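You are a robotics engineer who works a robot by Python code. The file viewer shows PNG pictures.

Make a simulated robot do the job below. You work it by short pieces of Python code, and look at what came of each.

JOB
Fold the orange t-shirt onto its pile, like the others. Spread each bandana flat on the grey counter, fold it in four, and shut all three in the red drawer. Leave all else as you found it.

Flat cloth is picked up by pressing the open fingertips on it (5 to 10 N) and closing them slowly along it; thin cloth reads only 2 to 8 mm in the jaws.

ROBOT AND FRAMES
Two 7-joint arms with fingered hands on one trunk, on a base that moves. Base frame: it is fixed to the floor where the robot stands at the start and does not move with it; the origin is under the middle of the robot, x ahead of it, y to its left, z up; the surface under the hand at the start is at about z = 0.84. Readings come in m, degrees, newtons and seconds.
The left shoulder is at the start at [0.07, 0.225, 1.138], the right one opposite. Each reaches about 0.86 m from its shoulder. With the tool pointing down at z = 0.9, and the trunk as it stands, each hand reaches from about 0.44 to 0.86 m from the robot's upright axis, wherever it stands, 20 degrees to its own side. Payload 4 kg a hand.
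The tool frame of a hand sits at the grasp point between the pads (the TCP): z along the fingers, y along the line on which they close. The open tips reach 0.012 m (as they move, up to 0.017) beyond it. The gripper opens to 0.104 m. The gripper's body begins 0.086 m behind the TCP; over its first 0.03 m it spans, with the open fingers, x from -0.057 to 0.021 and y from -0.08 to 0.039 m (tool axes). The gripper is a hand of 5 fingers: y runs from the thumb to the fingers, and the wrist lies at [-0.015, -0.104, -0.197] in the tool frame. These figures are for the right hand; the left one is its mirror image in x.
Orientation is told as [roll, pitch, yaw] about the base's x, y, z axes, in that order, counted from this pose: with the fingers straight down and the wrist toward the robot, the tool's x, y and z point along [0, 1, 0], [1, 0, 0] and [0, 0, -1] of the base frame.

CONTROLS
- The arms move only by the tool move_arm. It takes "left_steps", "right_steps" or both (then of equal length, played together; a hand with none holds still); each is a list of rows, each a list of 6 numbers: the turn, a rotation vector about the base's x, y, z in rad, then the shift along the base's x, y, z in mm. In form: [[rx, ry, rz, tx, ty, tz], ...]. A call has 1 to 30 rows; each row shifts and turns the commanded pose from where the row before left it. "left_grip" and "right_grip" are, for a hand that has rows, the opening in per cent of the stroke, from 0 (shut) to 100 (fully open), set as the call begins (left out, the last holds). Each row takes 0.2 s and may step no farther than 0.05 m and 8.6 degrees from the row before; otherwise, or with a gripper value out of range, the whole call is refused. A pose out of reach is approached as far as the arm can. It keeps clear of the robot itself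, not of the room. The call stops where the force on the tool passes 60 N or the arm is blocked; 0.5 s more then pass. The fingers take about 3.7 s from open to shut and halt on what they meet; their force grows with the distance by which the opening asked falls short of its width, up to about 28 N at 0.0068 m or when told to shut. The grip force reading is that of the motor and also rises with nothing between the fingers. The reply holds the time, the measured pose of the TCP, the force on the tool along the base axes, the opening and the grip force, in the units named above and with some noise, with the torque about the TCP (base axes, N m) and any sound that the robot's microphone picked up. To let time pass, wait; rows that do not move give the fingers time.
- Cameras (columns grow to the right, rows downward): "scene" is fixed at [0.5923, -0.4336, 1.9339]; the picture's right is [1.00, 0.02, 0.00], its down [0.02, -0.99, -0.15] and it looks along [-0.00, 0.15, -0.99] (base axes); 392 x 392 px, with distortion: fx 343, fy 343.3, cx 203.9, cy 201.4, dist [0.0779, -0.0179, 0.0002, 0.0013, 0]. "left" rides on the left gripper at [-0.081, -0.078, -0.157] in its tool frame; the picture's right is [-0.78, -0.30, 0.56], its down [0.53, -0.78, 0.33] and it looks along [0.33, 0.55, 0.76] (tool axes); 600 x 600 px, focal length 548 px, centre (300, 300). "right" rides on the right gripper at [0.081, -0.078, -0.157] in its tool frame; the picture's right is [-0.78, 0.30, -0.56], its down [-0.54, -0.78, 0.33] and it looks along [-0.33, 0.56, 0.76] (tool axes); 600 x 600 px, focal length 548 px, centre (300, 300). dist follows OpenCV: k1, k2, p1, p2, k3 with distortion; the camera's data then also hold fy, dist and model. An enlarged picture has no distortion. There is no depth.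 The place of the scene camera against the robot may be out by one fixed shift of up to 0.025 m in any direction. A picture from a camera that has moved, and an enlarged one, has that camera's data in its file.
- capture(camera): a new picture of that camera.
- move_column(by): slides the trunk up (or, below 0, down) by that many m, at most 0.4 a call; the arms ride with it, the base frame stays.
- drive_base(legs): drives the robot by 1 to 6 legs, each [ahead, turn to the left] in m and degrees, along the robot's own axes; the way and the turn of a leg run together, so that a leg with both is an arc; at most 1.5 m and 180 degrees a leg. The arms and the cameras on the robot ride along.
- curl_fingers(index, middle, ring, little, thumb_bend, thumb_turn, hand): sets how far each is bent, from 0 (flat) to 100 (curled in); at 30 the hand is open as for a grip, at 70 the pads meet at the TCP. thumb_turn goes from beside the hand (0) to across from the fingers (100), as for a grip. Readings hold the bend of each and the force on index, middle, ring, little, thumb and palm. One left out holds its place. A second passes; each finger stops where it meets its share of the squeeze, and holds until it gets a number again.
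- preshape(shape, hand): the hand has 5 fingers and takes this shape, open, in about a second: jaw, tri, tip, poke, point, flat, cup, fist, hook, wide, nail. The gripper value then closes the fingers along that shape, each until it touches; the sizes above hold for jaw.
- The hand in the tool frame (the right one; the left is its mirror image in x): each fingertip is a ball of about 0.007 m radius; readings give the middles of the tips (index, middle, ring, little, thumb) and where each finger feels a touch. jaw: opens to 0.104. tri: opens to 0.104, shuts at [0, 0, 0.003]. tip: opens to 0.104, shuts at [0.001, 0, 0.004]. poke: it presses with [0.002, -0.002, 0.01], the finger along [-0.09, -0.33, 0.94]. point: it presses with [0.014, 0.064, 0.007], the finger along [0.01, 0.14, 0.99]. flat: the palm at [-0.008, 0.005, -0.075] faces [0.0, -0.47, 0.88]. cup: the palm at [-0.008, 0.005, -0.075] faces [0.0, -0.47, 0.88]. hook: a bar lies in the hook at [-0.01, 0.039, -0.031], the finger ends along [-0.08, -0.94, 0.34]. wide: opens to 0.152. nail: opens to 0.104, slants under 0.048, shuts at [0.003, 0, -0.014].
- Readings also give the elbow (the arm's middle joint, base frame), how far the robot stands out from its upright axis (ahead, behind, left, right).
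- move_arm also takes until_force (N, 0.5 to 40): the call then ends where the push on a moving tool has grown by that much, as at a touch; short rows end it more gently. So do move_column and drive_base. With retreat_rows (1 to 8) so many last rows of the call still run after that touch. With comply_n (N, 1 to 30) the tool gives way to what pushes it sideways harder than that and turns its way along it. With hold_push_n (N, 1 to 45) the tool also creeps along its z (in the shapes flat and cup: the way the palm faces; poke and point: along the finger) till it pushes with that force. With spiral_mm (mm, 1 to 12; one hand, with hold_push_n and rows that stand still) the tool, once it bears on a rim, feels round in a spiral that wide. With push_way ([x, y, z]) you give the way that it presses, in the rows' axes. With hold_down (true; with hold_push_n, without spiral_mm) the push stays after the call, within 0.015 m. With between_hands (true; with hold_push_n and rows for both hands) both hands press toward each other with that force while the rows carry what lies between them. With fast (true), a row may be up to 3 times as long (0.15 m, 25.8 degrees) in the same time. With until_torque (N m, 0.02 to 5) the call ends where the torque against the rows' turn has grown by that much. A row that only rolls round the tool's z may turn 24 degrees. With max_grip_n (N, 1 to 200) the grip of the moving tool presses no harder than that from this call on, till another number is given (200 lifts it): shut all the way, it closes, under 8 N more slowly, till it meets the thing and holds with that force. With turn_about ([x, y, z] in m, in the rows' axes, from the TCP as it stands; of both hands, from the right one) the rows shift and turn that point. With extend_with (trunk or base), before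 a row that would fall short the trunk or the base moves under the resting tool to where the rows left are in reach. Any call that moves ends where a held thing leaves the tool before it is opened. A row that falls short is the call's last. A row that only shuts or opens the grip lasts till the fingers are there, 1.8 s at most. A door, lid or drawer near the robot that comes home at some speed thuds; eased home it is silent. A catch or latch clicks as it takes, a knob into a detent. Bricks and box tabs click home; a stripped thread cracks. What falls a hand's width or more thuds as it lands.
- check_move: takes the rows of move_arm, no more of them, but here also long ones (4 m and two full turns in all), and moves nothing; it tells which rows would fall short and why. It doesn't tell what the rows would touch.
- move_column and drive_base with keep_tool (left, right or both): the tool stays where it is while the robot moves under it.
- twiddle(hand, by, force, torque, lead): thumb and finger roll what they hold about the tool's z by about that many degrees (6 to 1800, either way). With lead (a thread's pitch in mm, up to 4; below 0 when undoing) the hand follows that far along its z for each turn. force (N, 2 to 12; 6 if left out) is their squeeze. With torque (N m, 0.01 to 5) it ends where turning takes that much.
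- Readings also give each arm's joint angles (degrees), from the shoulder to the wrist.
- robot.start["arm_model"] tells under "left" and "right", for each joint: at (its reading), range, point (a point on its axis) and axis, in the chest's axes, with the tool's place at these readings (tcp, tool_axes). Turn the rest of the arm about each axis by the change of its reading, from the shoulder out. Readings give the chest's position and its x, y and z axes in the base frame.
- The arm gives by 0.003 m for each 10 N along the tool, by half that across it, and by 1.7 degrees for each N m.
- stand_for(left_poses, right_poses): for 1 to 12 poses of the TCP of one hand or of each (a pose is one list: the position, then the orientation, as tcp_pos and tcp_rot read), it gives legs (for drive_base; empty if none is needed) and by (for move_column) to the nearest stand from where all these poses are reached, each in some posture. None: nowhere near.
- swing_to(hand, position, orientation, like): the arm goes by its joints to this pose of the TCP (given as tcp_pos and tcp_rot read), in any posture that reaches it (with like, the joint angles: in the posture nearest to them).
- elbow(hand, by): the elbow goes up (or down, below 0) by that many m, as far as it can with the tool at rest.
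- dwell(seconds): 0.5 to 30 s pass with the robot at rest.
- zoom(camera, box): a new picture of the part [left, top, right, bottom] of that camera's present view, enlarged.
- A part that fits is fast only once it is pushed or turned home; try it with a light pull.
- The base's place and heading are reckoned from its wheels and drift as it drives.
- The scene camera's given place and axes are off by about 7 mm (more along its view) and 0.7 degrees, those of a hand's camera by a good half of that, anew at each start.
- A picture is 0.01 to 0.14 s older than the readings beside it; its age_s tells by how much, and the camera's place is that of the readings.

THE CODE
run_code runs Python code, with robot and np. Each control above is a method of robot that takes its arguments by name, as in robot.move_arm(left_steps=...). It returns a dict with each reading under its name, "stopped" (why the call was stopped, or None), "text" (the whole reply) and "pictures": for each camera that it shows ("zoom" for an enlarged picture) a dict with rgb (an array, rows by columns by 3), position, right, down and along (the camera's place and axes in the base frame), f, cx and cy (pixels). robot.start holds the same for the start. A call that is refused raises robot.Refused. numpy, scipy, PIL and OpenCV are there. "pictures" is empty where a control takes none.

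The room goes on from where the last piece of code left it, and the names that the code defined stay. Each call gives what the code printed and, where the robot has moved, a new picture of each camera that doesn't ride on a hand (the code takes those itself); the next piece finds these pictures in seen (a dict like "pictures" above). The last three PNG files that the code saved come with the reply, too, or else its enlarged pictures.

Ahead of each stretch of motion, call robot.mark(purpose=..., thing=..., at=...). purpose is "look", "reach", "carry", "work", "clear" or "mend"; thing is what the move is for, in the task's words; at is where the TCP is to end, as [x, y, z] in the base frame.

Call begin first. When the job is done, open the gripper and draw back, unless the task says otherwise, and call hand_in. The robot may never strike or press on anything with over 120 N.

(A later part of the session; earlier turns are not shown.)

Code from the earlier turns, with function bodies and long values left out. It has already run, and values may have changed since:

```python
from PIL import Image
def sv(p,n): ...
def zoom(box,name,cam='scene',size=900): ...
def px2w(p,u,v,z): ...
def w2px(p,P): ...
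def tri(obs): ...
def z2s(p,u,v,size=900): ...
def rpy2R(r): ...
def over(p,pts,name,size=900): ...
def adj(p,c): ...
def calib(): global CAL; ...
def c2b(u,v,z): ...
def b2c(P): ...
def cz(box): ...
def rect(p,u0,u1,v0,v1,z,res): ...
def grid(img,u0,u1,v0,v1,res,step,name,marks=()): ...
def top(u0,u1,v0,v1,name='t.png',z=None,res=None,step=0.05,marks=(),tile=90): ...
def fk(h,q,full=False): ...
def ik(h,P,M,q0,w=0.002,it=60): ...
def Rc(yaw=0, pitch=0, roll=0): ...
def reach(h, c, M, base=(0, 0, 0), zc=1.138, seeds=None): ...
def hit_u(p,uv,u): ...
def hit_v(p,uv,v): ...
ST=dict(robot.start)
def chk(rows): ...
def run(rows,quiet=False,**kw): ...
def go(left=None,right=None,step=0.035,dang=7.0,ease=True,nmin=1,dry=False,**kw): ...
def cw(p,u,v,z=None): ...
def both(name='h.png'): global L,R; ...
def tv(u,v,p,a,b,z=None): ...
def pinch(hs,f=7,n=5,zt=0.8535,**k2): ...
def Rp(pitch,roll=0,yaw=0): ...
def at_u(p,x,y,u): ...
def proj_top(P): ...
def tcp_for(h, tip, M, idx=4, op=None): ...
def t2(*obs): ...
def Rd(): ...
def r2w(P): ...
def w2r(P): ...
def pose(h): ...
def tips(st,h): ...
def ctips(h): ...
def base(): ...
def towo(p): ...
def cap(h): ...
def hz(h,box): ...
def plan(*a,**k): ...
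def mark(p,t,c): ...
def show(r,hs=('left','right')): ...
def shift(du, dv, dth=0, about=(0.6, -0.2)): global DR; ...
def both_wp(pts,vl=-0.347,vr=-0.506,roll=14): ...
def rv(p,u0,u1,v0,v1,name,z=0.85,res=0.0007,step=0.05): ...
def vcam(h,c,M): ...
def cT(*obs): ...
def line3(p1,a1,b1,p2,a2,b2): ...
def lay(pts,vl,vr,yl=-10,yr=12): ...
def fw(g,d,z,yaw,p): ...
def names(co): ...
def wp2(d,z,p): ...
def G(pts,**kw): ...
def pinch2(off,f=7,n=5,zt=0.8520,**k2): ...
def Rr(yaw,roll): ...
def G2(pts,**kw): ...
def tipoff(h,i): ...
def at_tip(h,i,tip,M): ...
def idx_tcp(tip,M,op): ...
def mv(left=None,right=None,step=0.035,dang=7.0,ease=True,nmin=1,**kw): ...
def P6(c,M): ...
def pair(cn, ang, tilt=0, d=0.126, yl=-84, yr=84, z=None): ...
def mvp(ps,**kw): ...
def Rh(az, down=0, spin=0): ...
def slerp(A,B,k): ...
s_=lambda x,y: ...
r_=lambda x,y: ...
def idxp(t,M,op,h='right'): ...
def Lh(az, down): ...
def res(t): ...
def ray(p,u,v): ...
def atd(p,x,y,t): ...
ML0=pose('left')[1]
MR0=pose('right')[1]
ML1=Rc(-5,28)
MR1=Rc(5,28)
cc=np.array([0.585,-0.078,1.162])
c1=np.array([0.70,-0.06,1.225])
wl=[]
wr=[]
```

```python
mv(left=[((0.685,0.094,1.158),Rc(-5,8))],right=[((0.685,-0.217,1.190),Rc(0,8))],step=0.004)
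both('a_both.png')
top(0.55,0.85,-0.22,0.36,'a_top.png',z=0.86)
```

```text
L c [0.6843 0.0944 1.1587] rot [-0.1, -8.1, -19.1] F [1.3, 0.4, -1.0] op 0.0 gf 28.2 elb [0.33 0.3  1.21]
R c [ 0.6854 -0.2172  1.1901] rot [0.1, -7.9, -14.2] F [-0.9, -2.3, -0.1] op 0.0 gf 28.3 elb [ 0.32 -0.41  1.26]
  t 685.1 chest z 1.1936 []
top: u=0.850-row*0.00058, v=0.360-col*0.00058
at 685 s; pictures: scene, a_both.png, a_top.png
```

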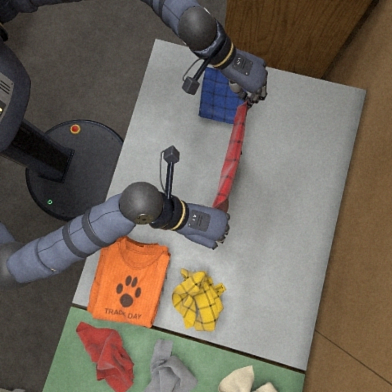

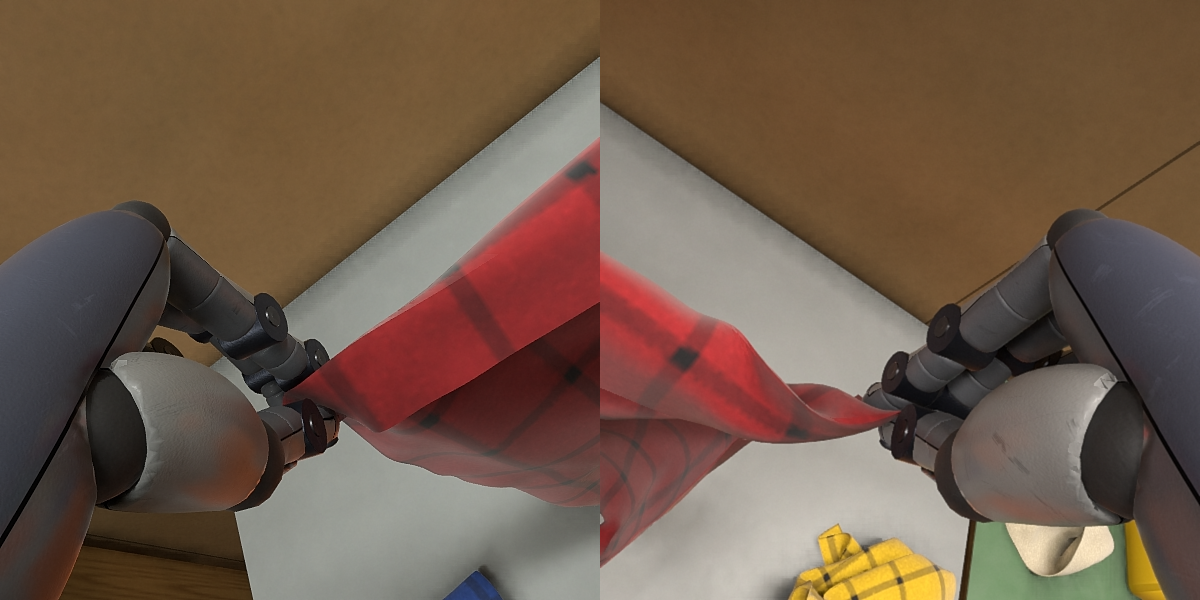

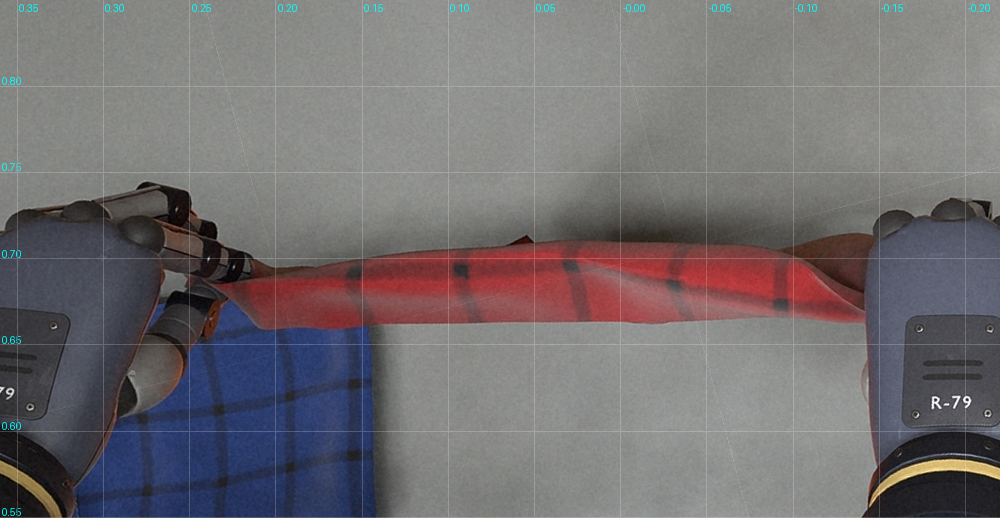

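```python
za=hz('right',[130,300,330,500]); zb=hz('right',[0,260,300,560])
Image.fromarray(np.hstack([za['rgb'],zb['rgb']])).save('a_z1.png')
zc=hz('left',[260,250,600,590]); Image.fromarray(zc['rgb']).save('a_z2.png')
```

```text
at 685 s; pictures: a_z1.png, a_z2.png
```

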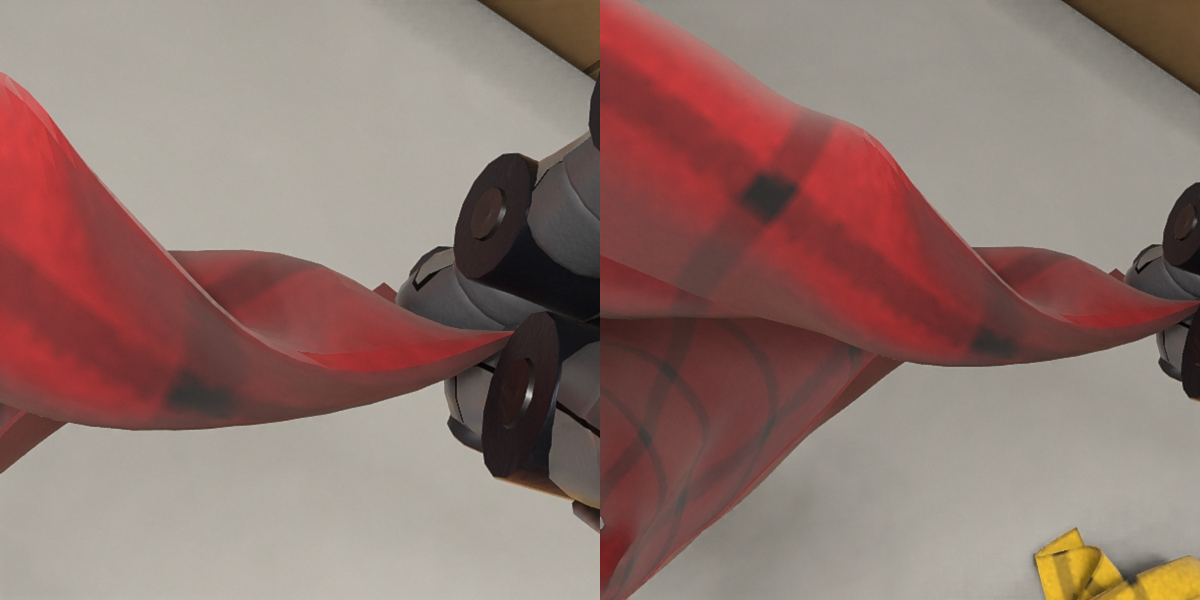

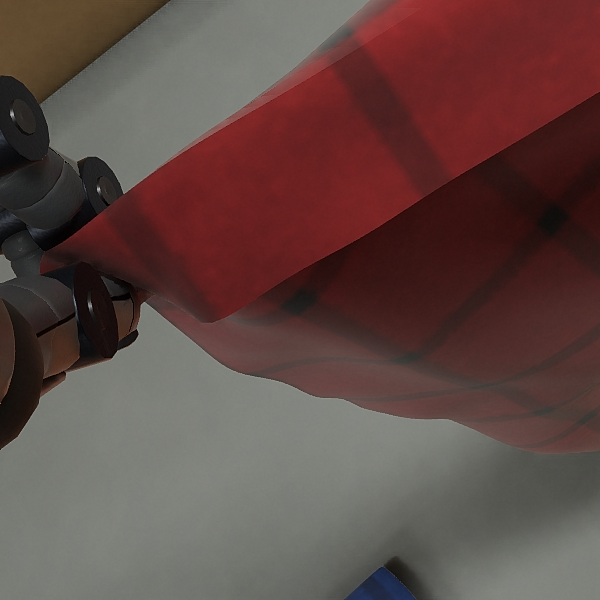

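```python
for zc in (1.19,1.29,1.39):
    print(zc)
    for c,pt in [((0.50,-0.217,1.165),-15),((0.50,-0.217,1.165),-35),((0.50,-0.217,1.165),-50),((0.62,-0.217,1.0),-10),((0.62,-0.217,1.0),-30),((0.48,-0.217,0.865),-35),((0.48,-0.217,0.865),-50)]:
        print('  ',c,pt,reach('right',c,Rc(10,pt),base(),zc))
go(left=[((0.50,0.094,1.165),Rc(-5,-15))],right=[((0.50,-0.217,1.17),Rc(10,-35))],dry=True)
print([k for k in robot.start.keys()])
```

```text
1.19
   (0.5, -0.217, 1.165) -15 (np.float64(0.0001), array([-45., 145.,  60.,  92., 112., -71.,  39.]), array([ 0.23, -0.45,  1.38]))
   (0.5, -0.217, 1.165) -35 (np.float64(0.0), array([ 102.,   27.,  -73.,   71.,   91., -113.,   35.]), array([ 0.32, -0.41,  1.26]))
   (0.5, -0.217, 1.165) -50 (np.float64(0.0001), array([ 112.,   18., -100.,   51.,  113., -113.,   24.]), array([ 0.32, -0.36,  1.31]))
   (0.62, -0.217, 1.0) -10 (np.float64(0.0), array([ 67.,  22., -43.,  75.,  45., -92.,  22.]), array([ 0.31, -0.39,  1.08]))
   (0.62, -0.217, 1.0) -30 (np.float64(0.0001), array([  79.,   11.,  -47.,   43.,   50., -101.,   11.]), array([ 0.35, -0.32,  1.14]))
   (0.48, -0.217, 0.865) -35 (np.float64(0.0), array([  51.,   25.,  -47.,   85.,   51., -105.,   29.]), array([ 0.27, -0.41,  1.01]))
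   (0.48, -0.217, 0.865) -50 (np.float64(0.0001), array([  57.,   18.,  -49.,   66.,   55., -112.,   24.]), array([ 0.3 , -0.37,  1.03]))
1.29
   (0.5, -0.217, 1.165) -15 (np.float64(0.0), array([-50., 145.,  51., 100., 104., -57.,  46.]), array([ 0.24, -0.45,  1.46]))
   (0.5, -0.217, 1.165) -35 (np.float64(0.0), array([  83.,   28.,  -60.,   79.,   76., -113.,   36.]), array([ 0.32, -0.42,  1.26]))
   (0.5, -0.217, 1.165) -50 (np.float64(0.0), array([  93.,   23.,  -80.,   61.,   93., -113.,   30.]), array([ 0.33, -0.39,  1.31]))
   (0.62, -0.217, 1.0) -10 (np.float64(0.0003), array([ 57.,  22., -45.,  73.,  40., -82.,  21.]), array([ 0.29, -0.39,  1.13]))
   (0.62, -0.217, 1.0) -30 (np.float64(0.0), array([ 70.,  10., -48.,  41.,  47., -91.,  10.]), array([ 0.34, -0.32,  1.19]))
   (0.48, -0.217, 0.865) -35 (np.float64(0.0001), array([ 44.,  23., -50.,  76.,  45., -92.,  25.]), array([ 0.25, -0.39,  1.08]))
   (0.48, -0.217, 0.865) -50 (np.float64(0.0), array([ 52.,  15., -52.,  54.,  50., -99.,  18.]), array([ 0.29, -0.35,  1.1 ]))
1.39
   (0.5, -0.217, 1.165) -15 (np.float64(0.0), array([-61., 145.,  49., 102.,  90., -49.,  55.]), array([ 0.27, -0.46,  1.51]))
   (0.5, -0.217, 1.165) -35 (np.float64(0.0), array([  64.,   24.,  -47.,   82.,   58., -113.,   30.]), array([ 0.3 , -0.4 ,  1.27]))
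   (0.5, -0.217, 1.165) -50 (np.float64(0.0), array([  75.,   21.,  -64.,   63.,   74., -113.,   28.]), array([ 0.33, -0.38,  1.32]))
   (0.62, -0.217, 1.0) -10 (np.float64(0.0), array([ 51.,  20., -47.,  65.,  37., -69.,  19.]), array([ 0.27, -0.38,  1.2 ]))
   (0.62, -0.217, 1.0) -30 (np.float64(0.0003), array([ 66.,   5., -49.,  27.,  45., -77.,   5.]), array([ 0.33, -0.29,  1.27]))
   (0.48, -0.217, 0.865) -35 (np.float64(0.0), array([ 41.,  18., -52.,  59.,  41., -78.,  19.]), array([ 0.24, -0.36,  1.16]))
   (0.48, -0.217, 0.865) -50 (np.float64(0.0), array([ 52.,   5., -54.,  27.,  47., -82.,   7.]), array([ 0.29, -0.29,  1.2 ]))
9 rows every row is in reach
left fingertips at the last pose, as now bent (base frame): [[0.52, -0.042, 1.159], [0.525, -0.027, 1.16], [0.527, -0.006, 1.165], [0.537, 0.006, 1.176], [0.514, -0.03, 1.163]]
right fingertips at the last pose, as now bent (base frame): [[0.441, -0.326, 1.165], [0.436, -0.344, 1.168], [0.437, -0.36, 1.17], [0.445, -0.377, 1.179], [0.439, -0.334, 1.169]]
['stopped', 'text', 'clock', 'left_tcp_pos', 'left_tcp_rot', 'left_ft_force', 'left_wrist_torque', 'left_opening', 'left_grip_force', 'left_shape', 'left_bend', 'left_finger forces', 'left_fingertips', 'left_joint angles', 'left_elbow', 'right_tcp_pos', 'right_tcp_rot', 'right_ft_force', 'right_wrist_torque', 'right_opening', 'right_grip_force', 'right_shape', 'right_bend', 'right_finger forces', 'right_fingertips', 'right_joint angles', 'right_elbow', 'trunk travel left (down, up)', 'robot x, y, heading', 'stands out', 'chest position', 'chest axes', 'pictures', 'arm_model']
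at 685 s; pictures: scene
```

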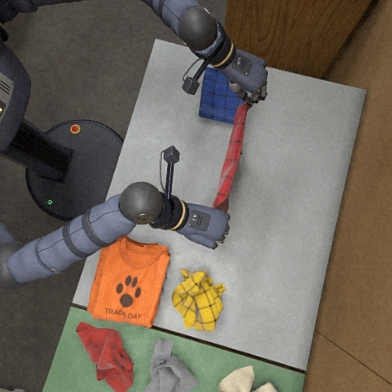

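```python
print(ST['trunk travel left (down, up)'])
mv(left=[((0.49,0.093,1.175),Rc(-5,-20))],right=[((0.49,-0.215,1.175),Rc(8,-42))],step=0.014,dang=4)
both('a_both.png')
top(0.36,0.66,-0.22,0.36,'a_top.png',z=0.86)
```

```text
[-0.688, 0.252]
L c [0.4904 0.0928 1.1737] rot [0.2, 20.1, -19.1] F [0.9, 1.0, 0.2] op 0.0 gf 28.0 elb [0.3  0.34 1.26]
R c [ 0.4897 -0.2153  1.1741] rot [-0.1, 41.9, -6.7] F [4.5, 0.0, -0.8] op 0.0 gf 28.5 elb [ 0.31 -0.41  1.31]
  t 689.0 chest z 1.1931 []
top: u=0.660-row*0.00058, v=0.360-col*0.00058
at 690 s; pictures: scene, a_both.png, a_top.png
```

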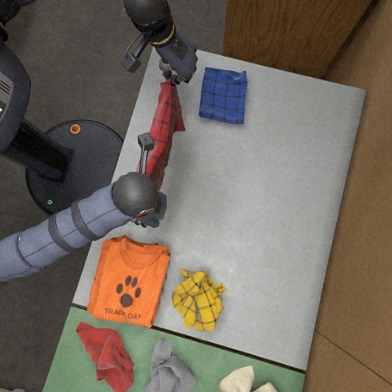

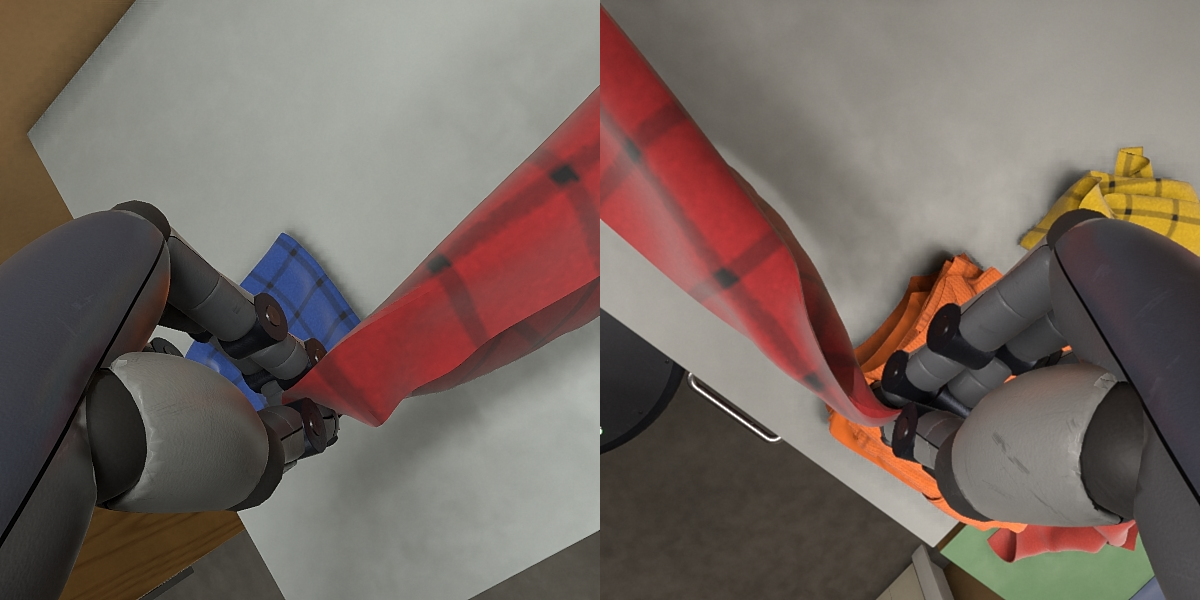

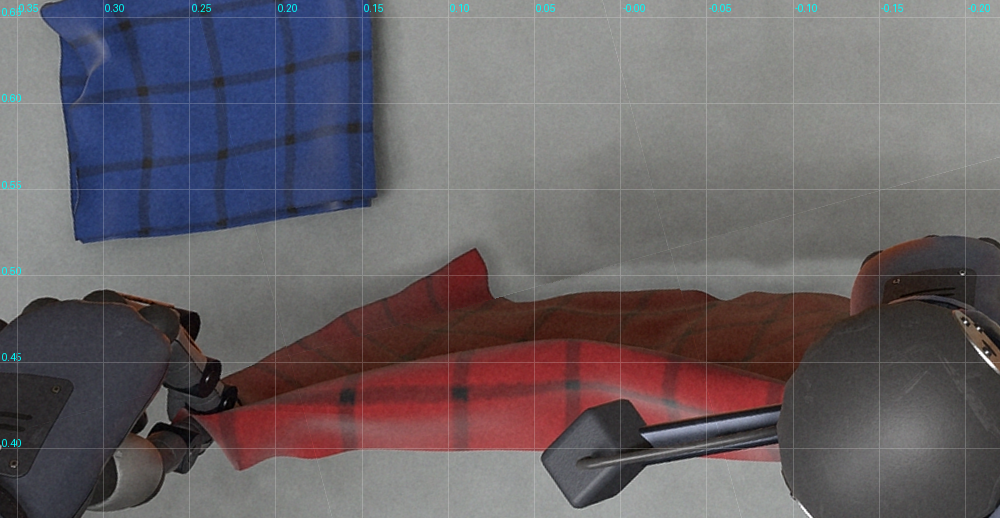

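```python
path=[(0.505,1.145,-18,-40),(0.55,1.10,-14,-34),(0.60,1.05,-10,-28),(0.645,1.005,-6,-20)]
mark('work','red bandana',(0.645,0.093,1.005))
mv(left=[((u,0.093,z),Rc(-5,a)) for u,z,a,b in path],right=[((u,-0.215,z),Rc(8,b)) for u,z,a,b in path],step=0.018,dang=4)
both('a_both.png')
top(0.40,0.76,-0.28,0.20,'a_top.png')
```

```text
L c [0.6447 0.0926 1.0056] rot [0.0, 6.0, -19.5] F [1.5, -0.1, -0.8] op 0.0 gf 28.0 elb [0.33 0.32 1.18]
R c [ 0.6452 -0.2154  1.0045] rot [0.0, 20.0, -6.3] F [1.4, 0.7, -1.0] op 0.0 gf 28.1 elb [ 0.34 -0.38  1.22]
  t 694.1 chest z 1.1957 []
top: u=0.760-row*0.00048, v=0.200-col*0.00048
at 694 s; pictures: scene, a_both.png, a_top.png
```

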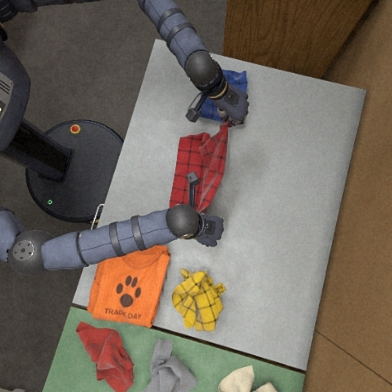

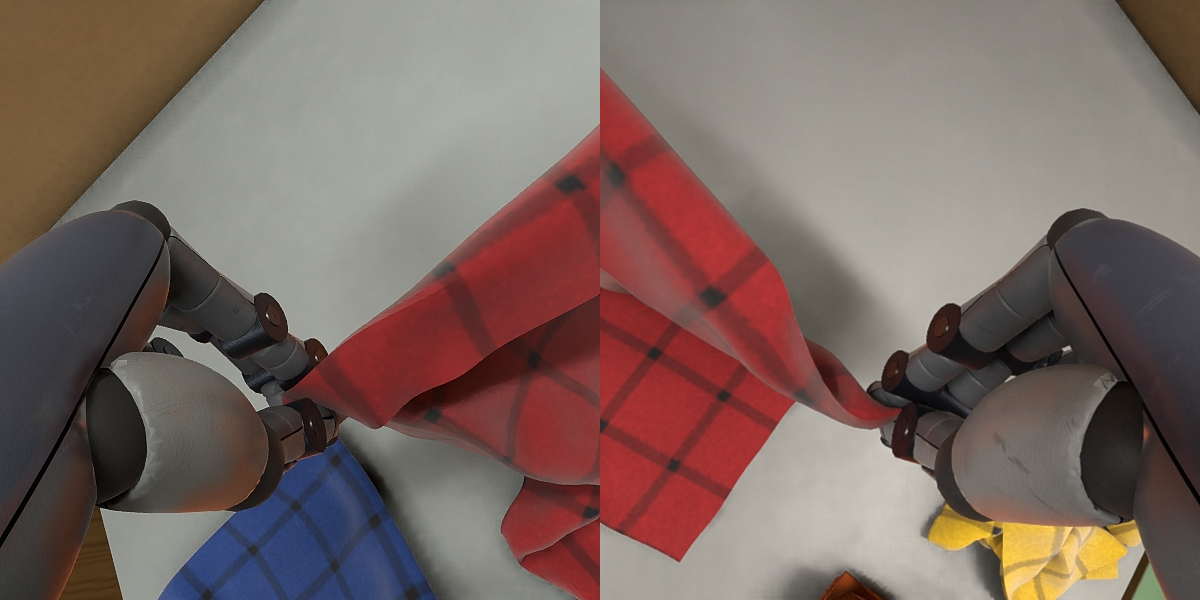

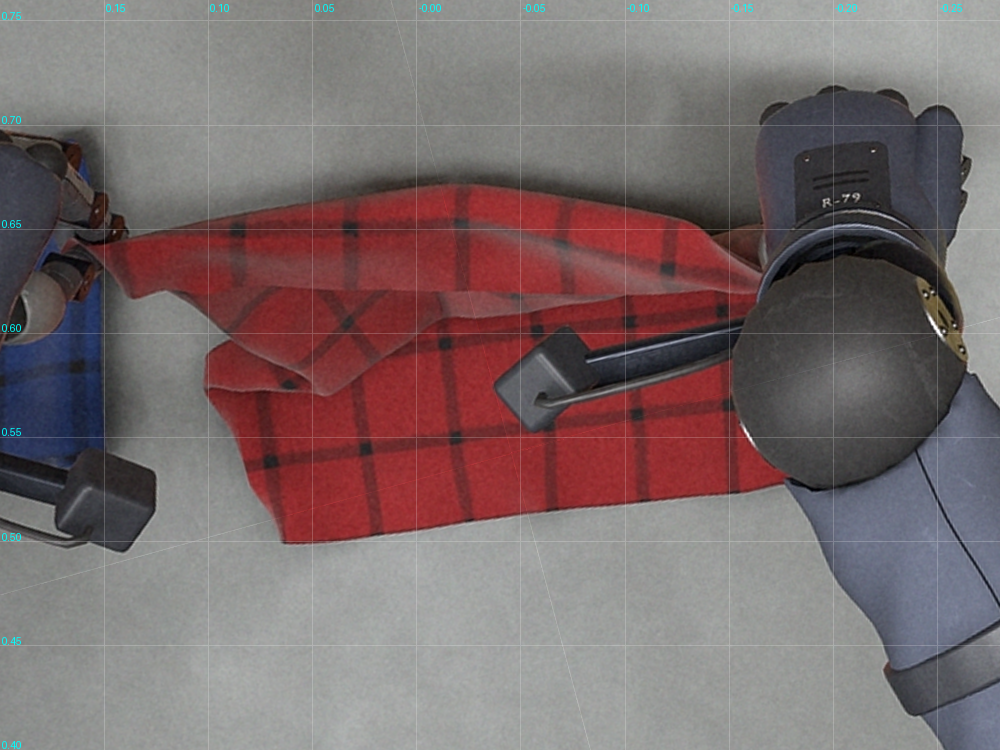

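```python
mark('mend','red bandana',(0.48,0.125,1.19))
pl=[((0.60,0.10,1.075),Rc(0,-8)),((0.54,0.112,1.14),Rc(6,-12)),((0.485,0.125,1.195),Rc(12,-14))]
pr=[((0.60,-0.207,1.058),Rc(8,-28)),((0.54,-0.194,1.112),Rc(8,-36)),((0.485,-0.181,1.165),Rc(8,-42))]
mv(left=pl,right=pr,step=0.018,dang=4)
both('a_both.png')
top(0.36,0.66,-0.22,0.36,'a_top.png',z=0.86)
```

```text
L c [0.4853 0.125  1.195 ] rot [-0.1, 13.9, -2.2] F [1.2, 0.0, -0.3] op 0.0 gf 28.1 elb [0.27 0.37 1.29]
R c [ 0.4846 -0.1808  1.1657] rot [0.1, 42.2, -6.2] F [2.3, -0.6, -0.1] op 0.0 gf 27.9 elb [ 0.32 -0.39  1.31]
  t 697.9 chest z 1.1919 []
top: u=0.660-row*0.00058, v=0.360-col*0.00058
at 699 s; pictures: scene, a_both.png, a_top.png
```

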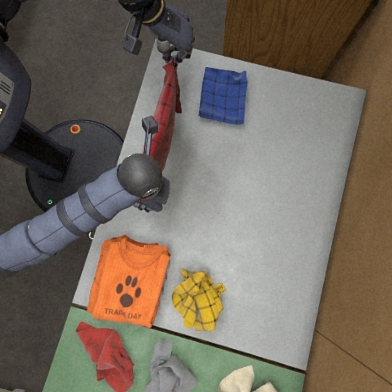

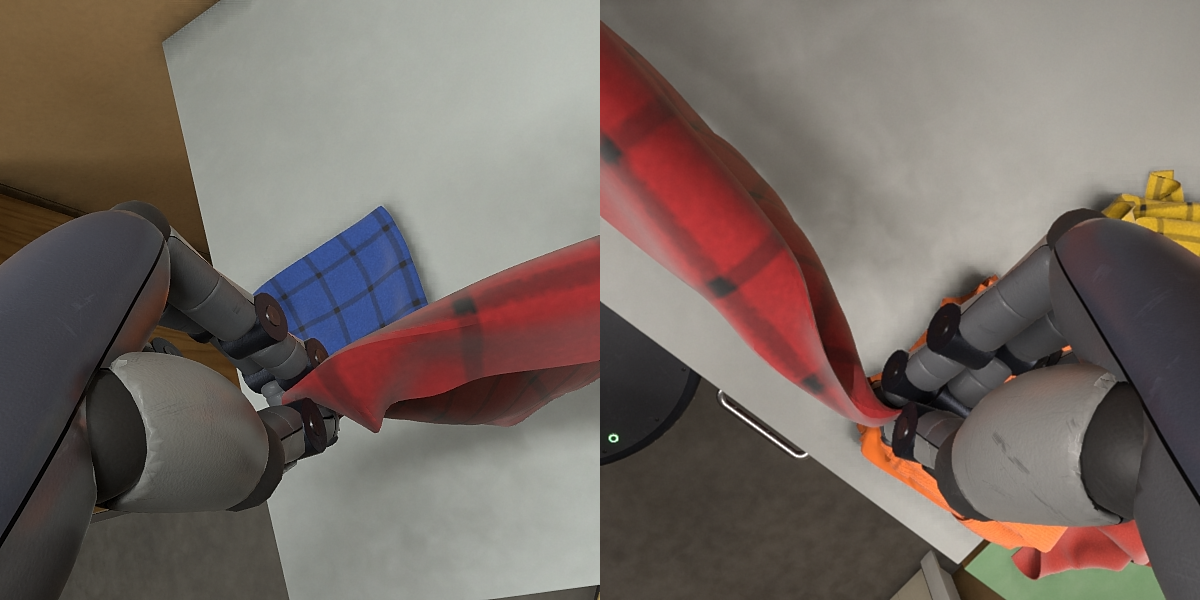

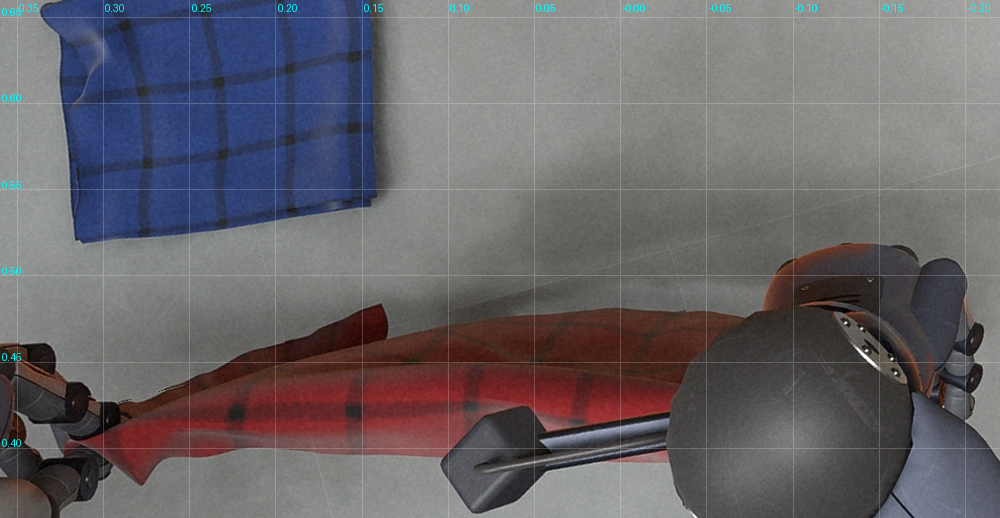

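```python
mark('work','red bandana',(0.645,0.085,1.02))
path=[(0.497,0.112,1.168,12,-14,-42),(0.518,0.092,1.146,10,-13,-38),(0.555,0.080,1.112,6,-11,-33),(0.605,0.080,1.066,2,-8,-27),(0.650,0.085,1.025,0,-6,-20)]
mv(left=[((u,v,z),Rc(y,a)) for u,v,z,y,a,b in path],right=[((u,v-0.306,z-0.027),Rc(8,b)) for u,v,z,y,a,b in path],step=0.016,dang=4)
both('a_both.png')
top(0.40,0.76,-0.28,0.20,'a_top.png')
```

```text
L c [0.6503 0.0853 1.0249] rot [0.0, 5.9, -14.5] F [1.4, 1.2, -0.6] op 0.0 gf 28.3 elb [0.33 0.3  1.21]
R c [ 0.6501 -0.2213  0.9978] rot [-0.1, 20.0, -6.4] F [0.6, 0.3, -1.5] op 0.0 gf 28.0 elb [ 0.34 -0.37  1.22]
  t 703.1 chest z 1.192 []
top: u=0.760-row*0.00048, v=0.200-col*0.00048
at 703 s; pictures: scene, a_both.png, a_top.png
```

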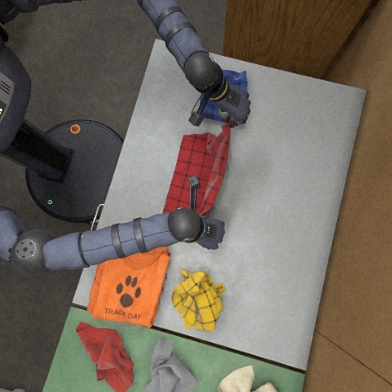

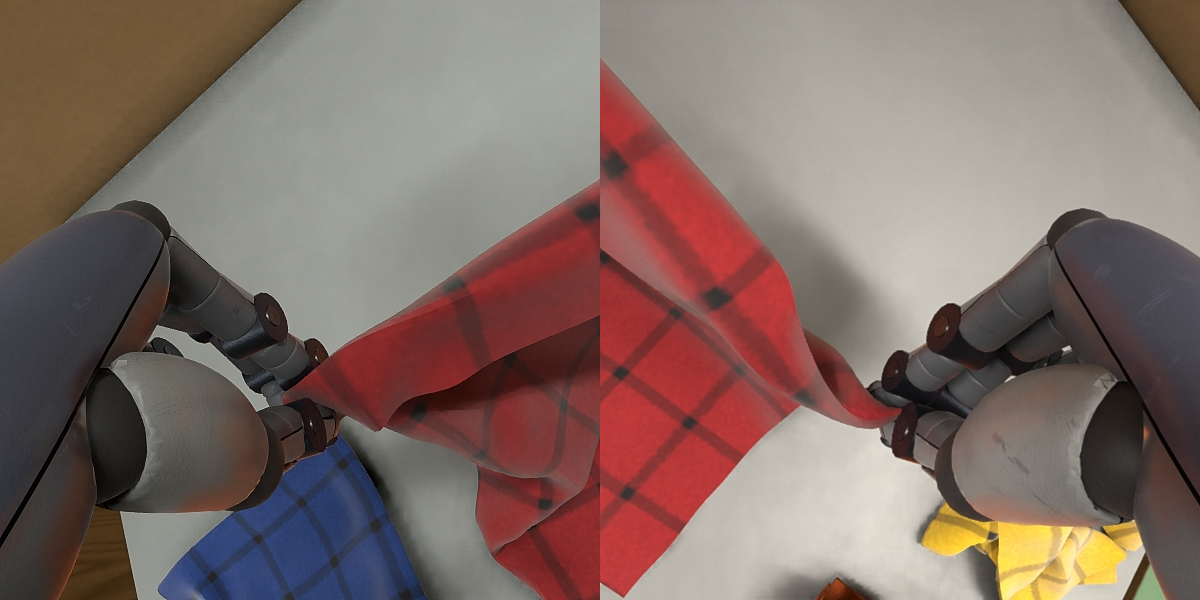

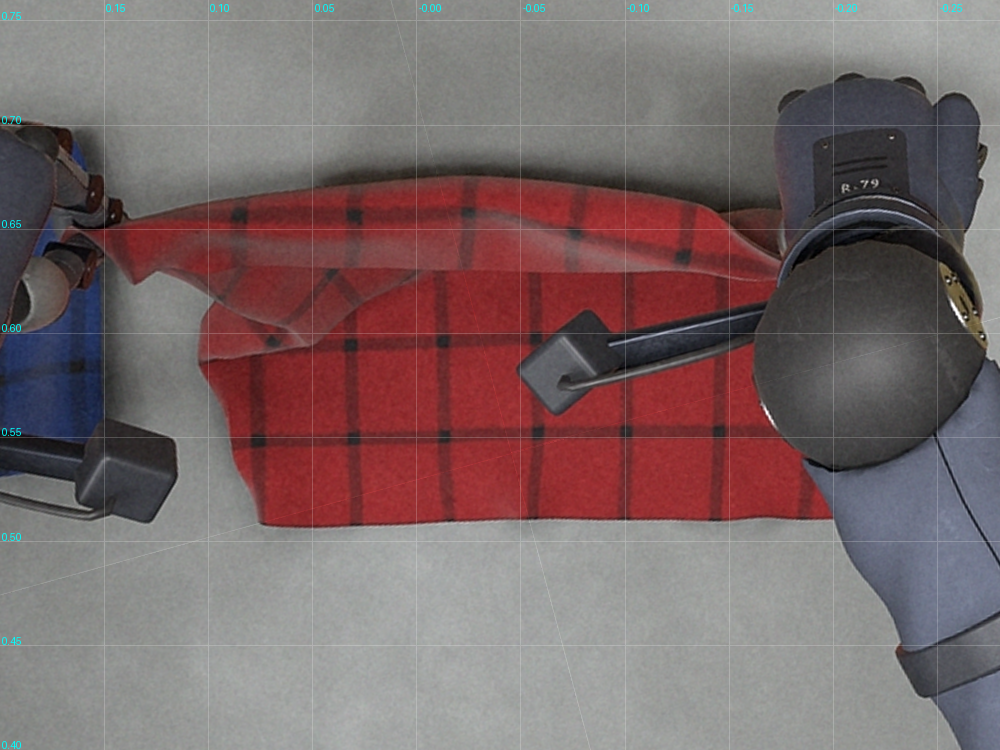

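```python
mv(left=[((0.705,0.090,1.018),Rc(0,8))],right=[((0.700,-0.217,0.990),Rc(8,0))],step=0.012,dang=4)
both('a_both.png')
top(0.42,0.78,-0.28,0.20,'a_top.png')
```

```text
L c [0.7045 0.09   1.0181] rot [-0.1, -7.9, -14.2] F [-0.2, 1.4, -0.9] op 0.0 gf 28.2 elb [0.33 0.3  1.2 ]
R c [ 0.7006 -0.2175  0.9898] rot [0.0, -0.1, -6.2] F [0.1, 0.4, 0.1] op 0.0 gf 28.0 elb [ 0.33 -0.4   1.21]
  t 705.5 chest z 1.192 []
top: u=0.780-row*0.00048, v=0.200-col*0.00048
at 706 s; pictures: scene, a_both.png, a_top.png
```

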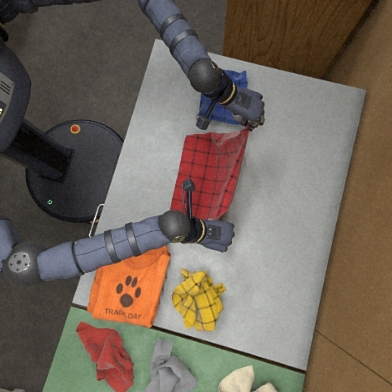

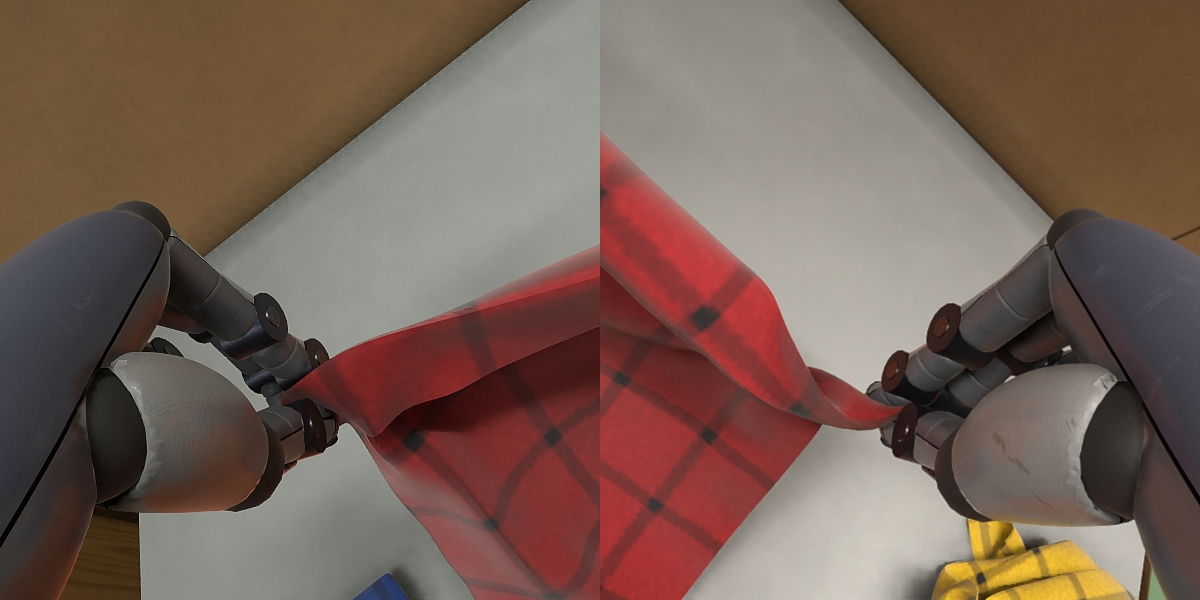

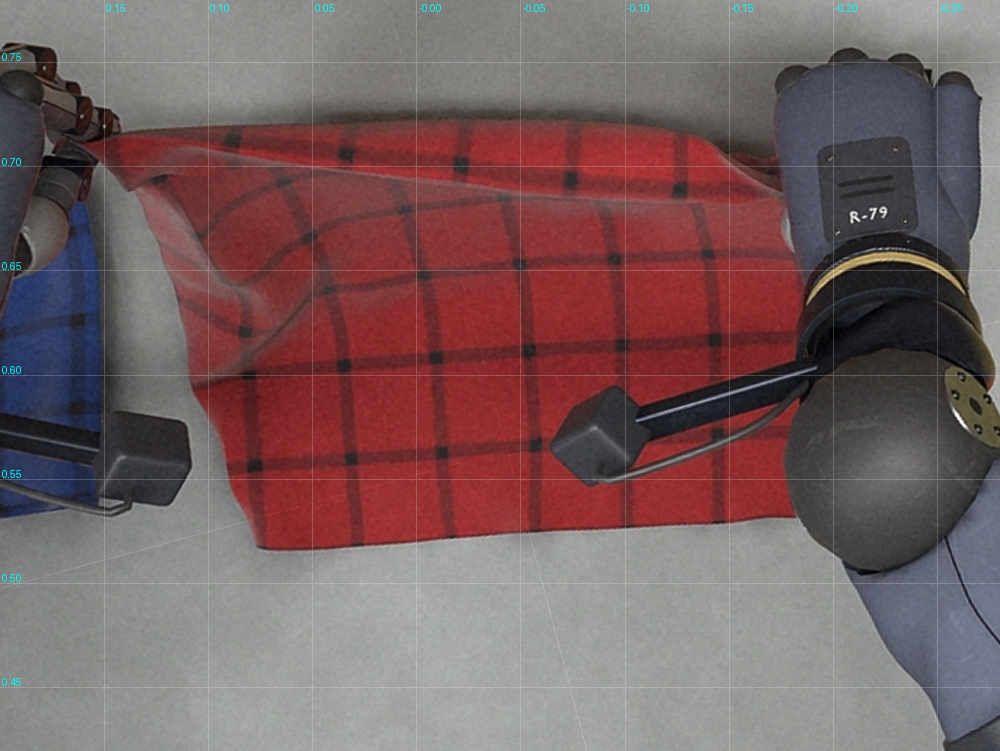

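```python
mv(left=[((0.732,0.091,0.976),Rc(0,12))],right=[((0.730,-0.216,0.952),Rc(8,6))],step=0.012,dang=4)
both('a_both.png')
top(0.44,0.80,-0.28,0.20,'a_top.png')
```

```text
L c [0.7325 0.0908 0.9761] rot [0.2, -11.9, -14.3] F [1.3, 0.9, 0.0] op 0.0 gf 27.8 elb [0.34 0.29 1.17]
R c [ 0.7296 -0.2157  0.9519] rot [0.0, -6.0, -6.2] F [0.4, -1.0, -0.5] op 0.0 gf 28.3 elb [ 0.34 -0.39  1.18]
  t 707.6 chest z 1.192 []
top: u=0.800-row*0.00048, v=0.200-col*0.00048
at 708 s; pictures: scene, a_both.png, a_top.png
```

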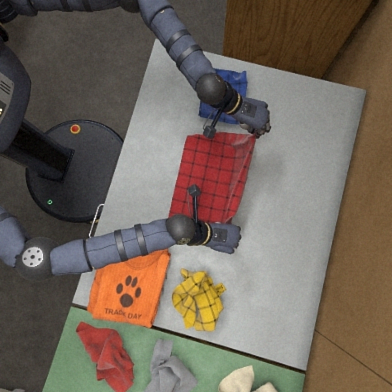

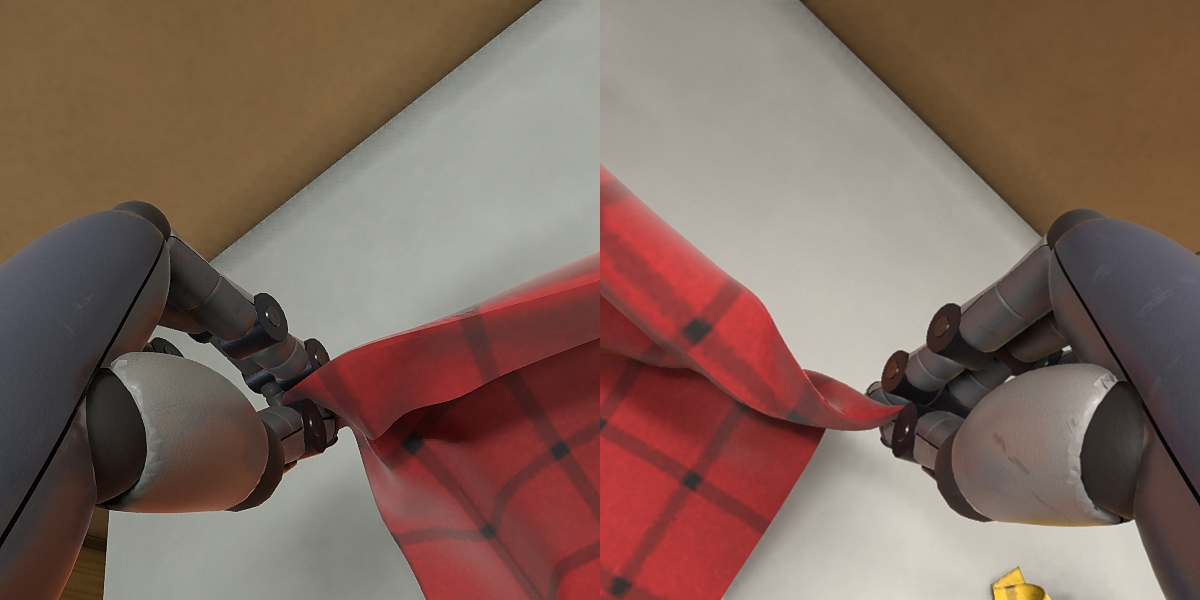

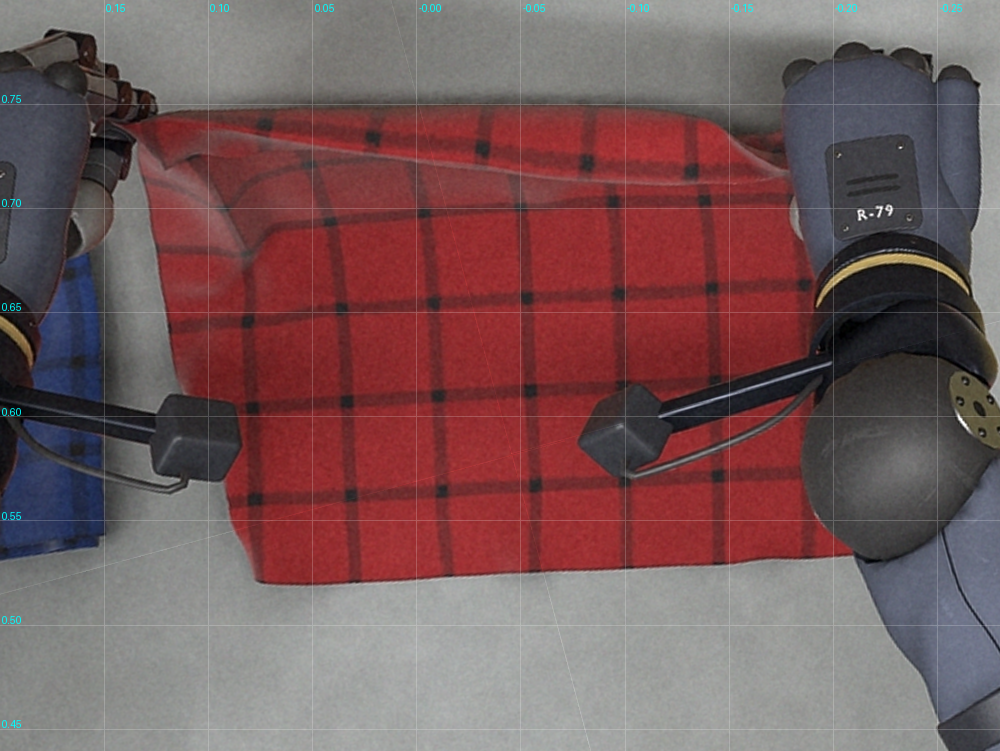

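```python
mark('work','red bandana',(0.57,0.094,0.86))
pl=[((0.685,0.092,0.970),Rc(0,-3)),((0.635,0.093,0.947),Rc(-2,-15)),((0.597,0.094,0.908),Rc(-3,-24))]
pr=[((0.685,-0.215,0.953),Rc(8,-12)),((0.637,-0.214,0.938),Rc(8,-28)),((0.600,-0.214,0.906),Rc(8,-42))]
mv(left=pl,right=pr,step=0.014,dang=4)
both('a_both.png')
top(0.44,0.80,-0.28,0.20,'a_top.png')
```

```text
L c [0.5967 0.0939 0.9084] rot [-0.2, 23.7, -17.2] F [1.3, 0.2, -0.1] op 0.0 gf 27.8 elb [0.33 0.3  1.16]
R c [ 0.6001 -0.2142  0.9058] rot [0.1, 41.9, -6.3] F [2.7, 1.0, 0.0] op 0.0 gf 28.1 elb [ 0.35 -0.29  1.16]
  t 711.1 chest z 1.1912 []
top: u=0.800-row*0.00048, v=0.200-col*0.00048
at 712 s; pictures: scene, a_both.png, a_top.png
```

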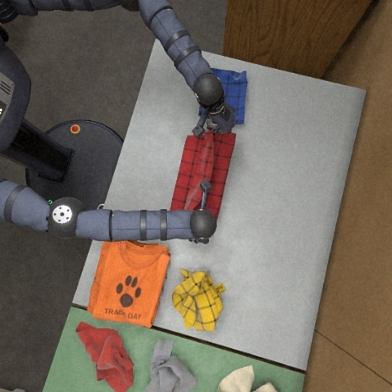

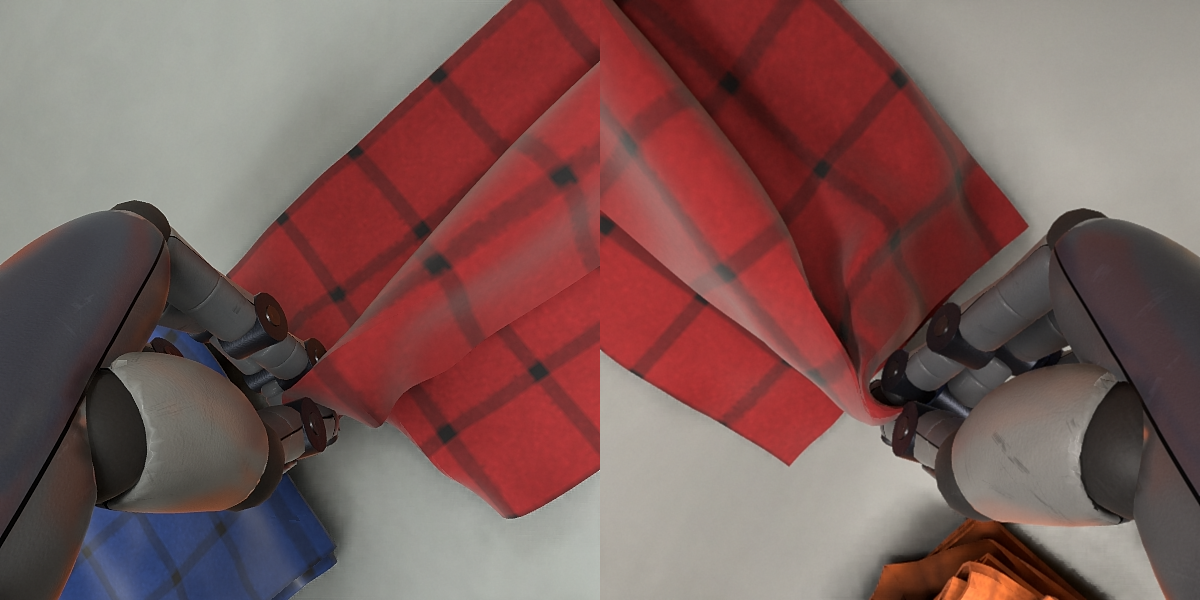

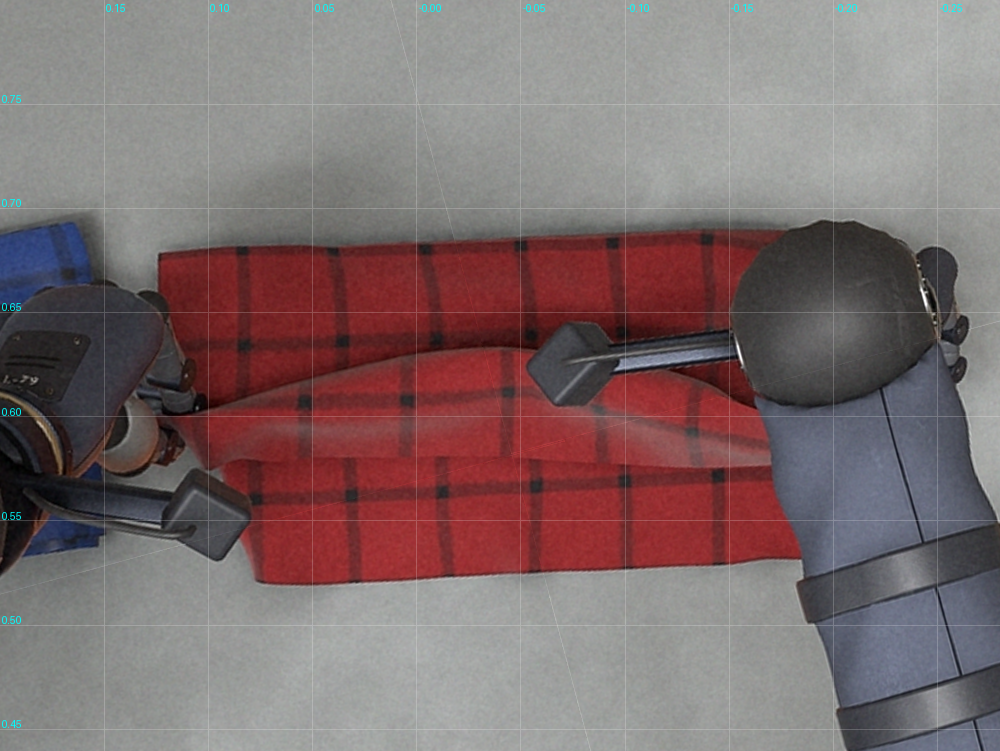

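```python
pl=[((0.570,0.094,0.893),Rc(-3,-32)),((0.550,0.094,0.876),Rc(-3,-38))]
pr=[((0.568,-0.214,0.893),Rc(8,-49)),((0.543,-0.214,0.880),Rc(8,-54))]
mv(left=pl,right=pr,step=0.010,dang=3)
print(ctips('left').round(3)); print(ctips('right').round(3))
both('a_both.png')
top(0.44,0.80,-0.28,0.20,'a_top.png')
```

```text
L c [0.5502 0.0944 0.8757] rot [-0.1, 38.5, -17.4] F [1.5, 0.6, 0.8] op 0.0 gf 28.2 elb [0.34 0.28 1.14]
R c [ 0.5428 -0.2144  0.8807] rot [-0.1, 54.4, -6.2] F [5.1, 1.1, 0.0] op 0.0 gf 27.8 elb [ 0.35 -0.3   1.14]
  t 717.3 chest z 1.1912 []
[[0.551 0.086 0.868]
 [0.552 0.103 0.868]
 [0.551 0.122 0.876]
 [0.561 0.138 0.884]
 [0.547 0.095 0.876]]
[[ 0.54  -0.206  0.875]
 [ 0.54  -0.226  0.879]
 [ 0.545 -0.241  0.88 ]
 [ 0.559 -0.256  0.887]
 [ 0.542 -0.216  0.88 ]]
top: u=0.800-row*0.00048, v=0.200-col*0.00048
at 717 s; pictures: scene, a_both.png, a_top.png
```

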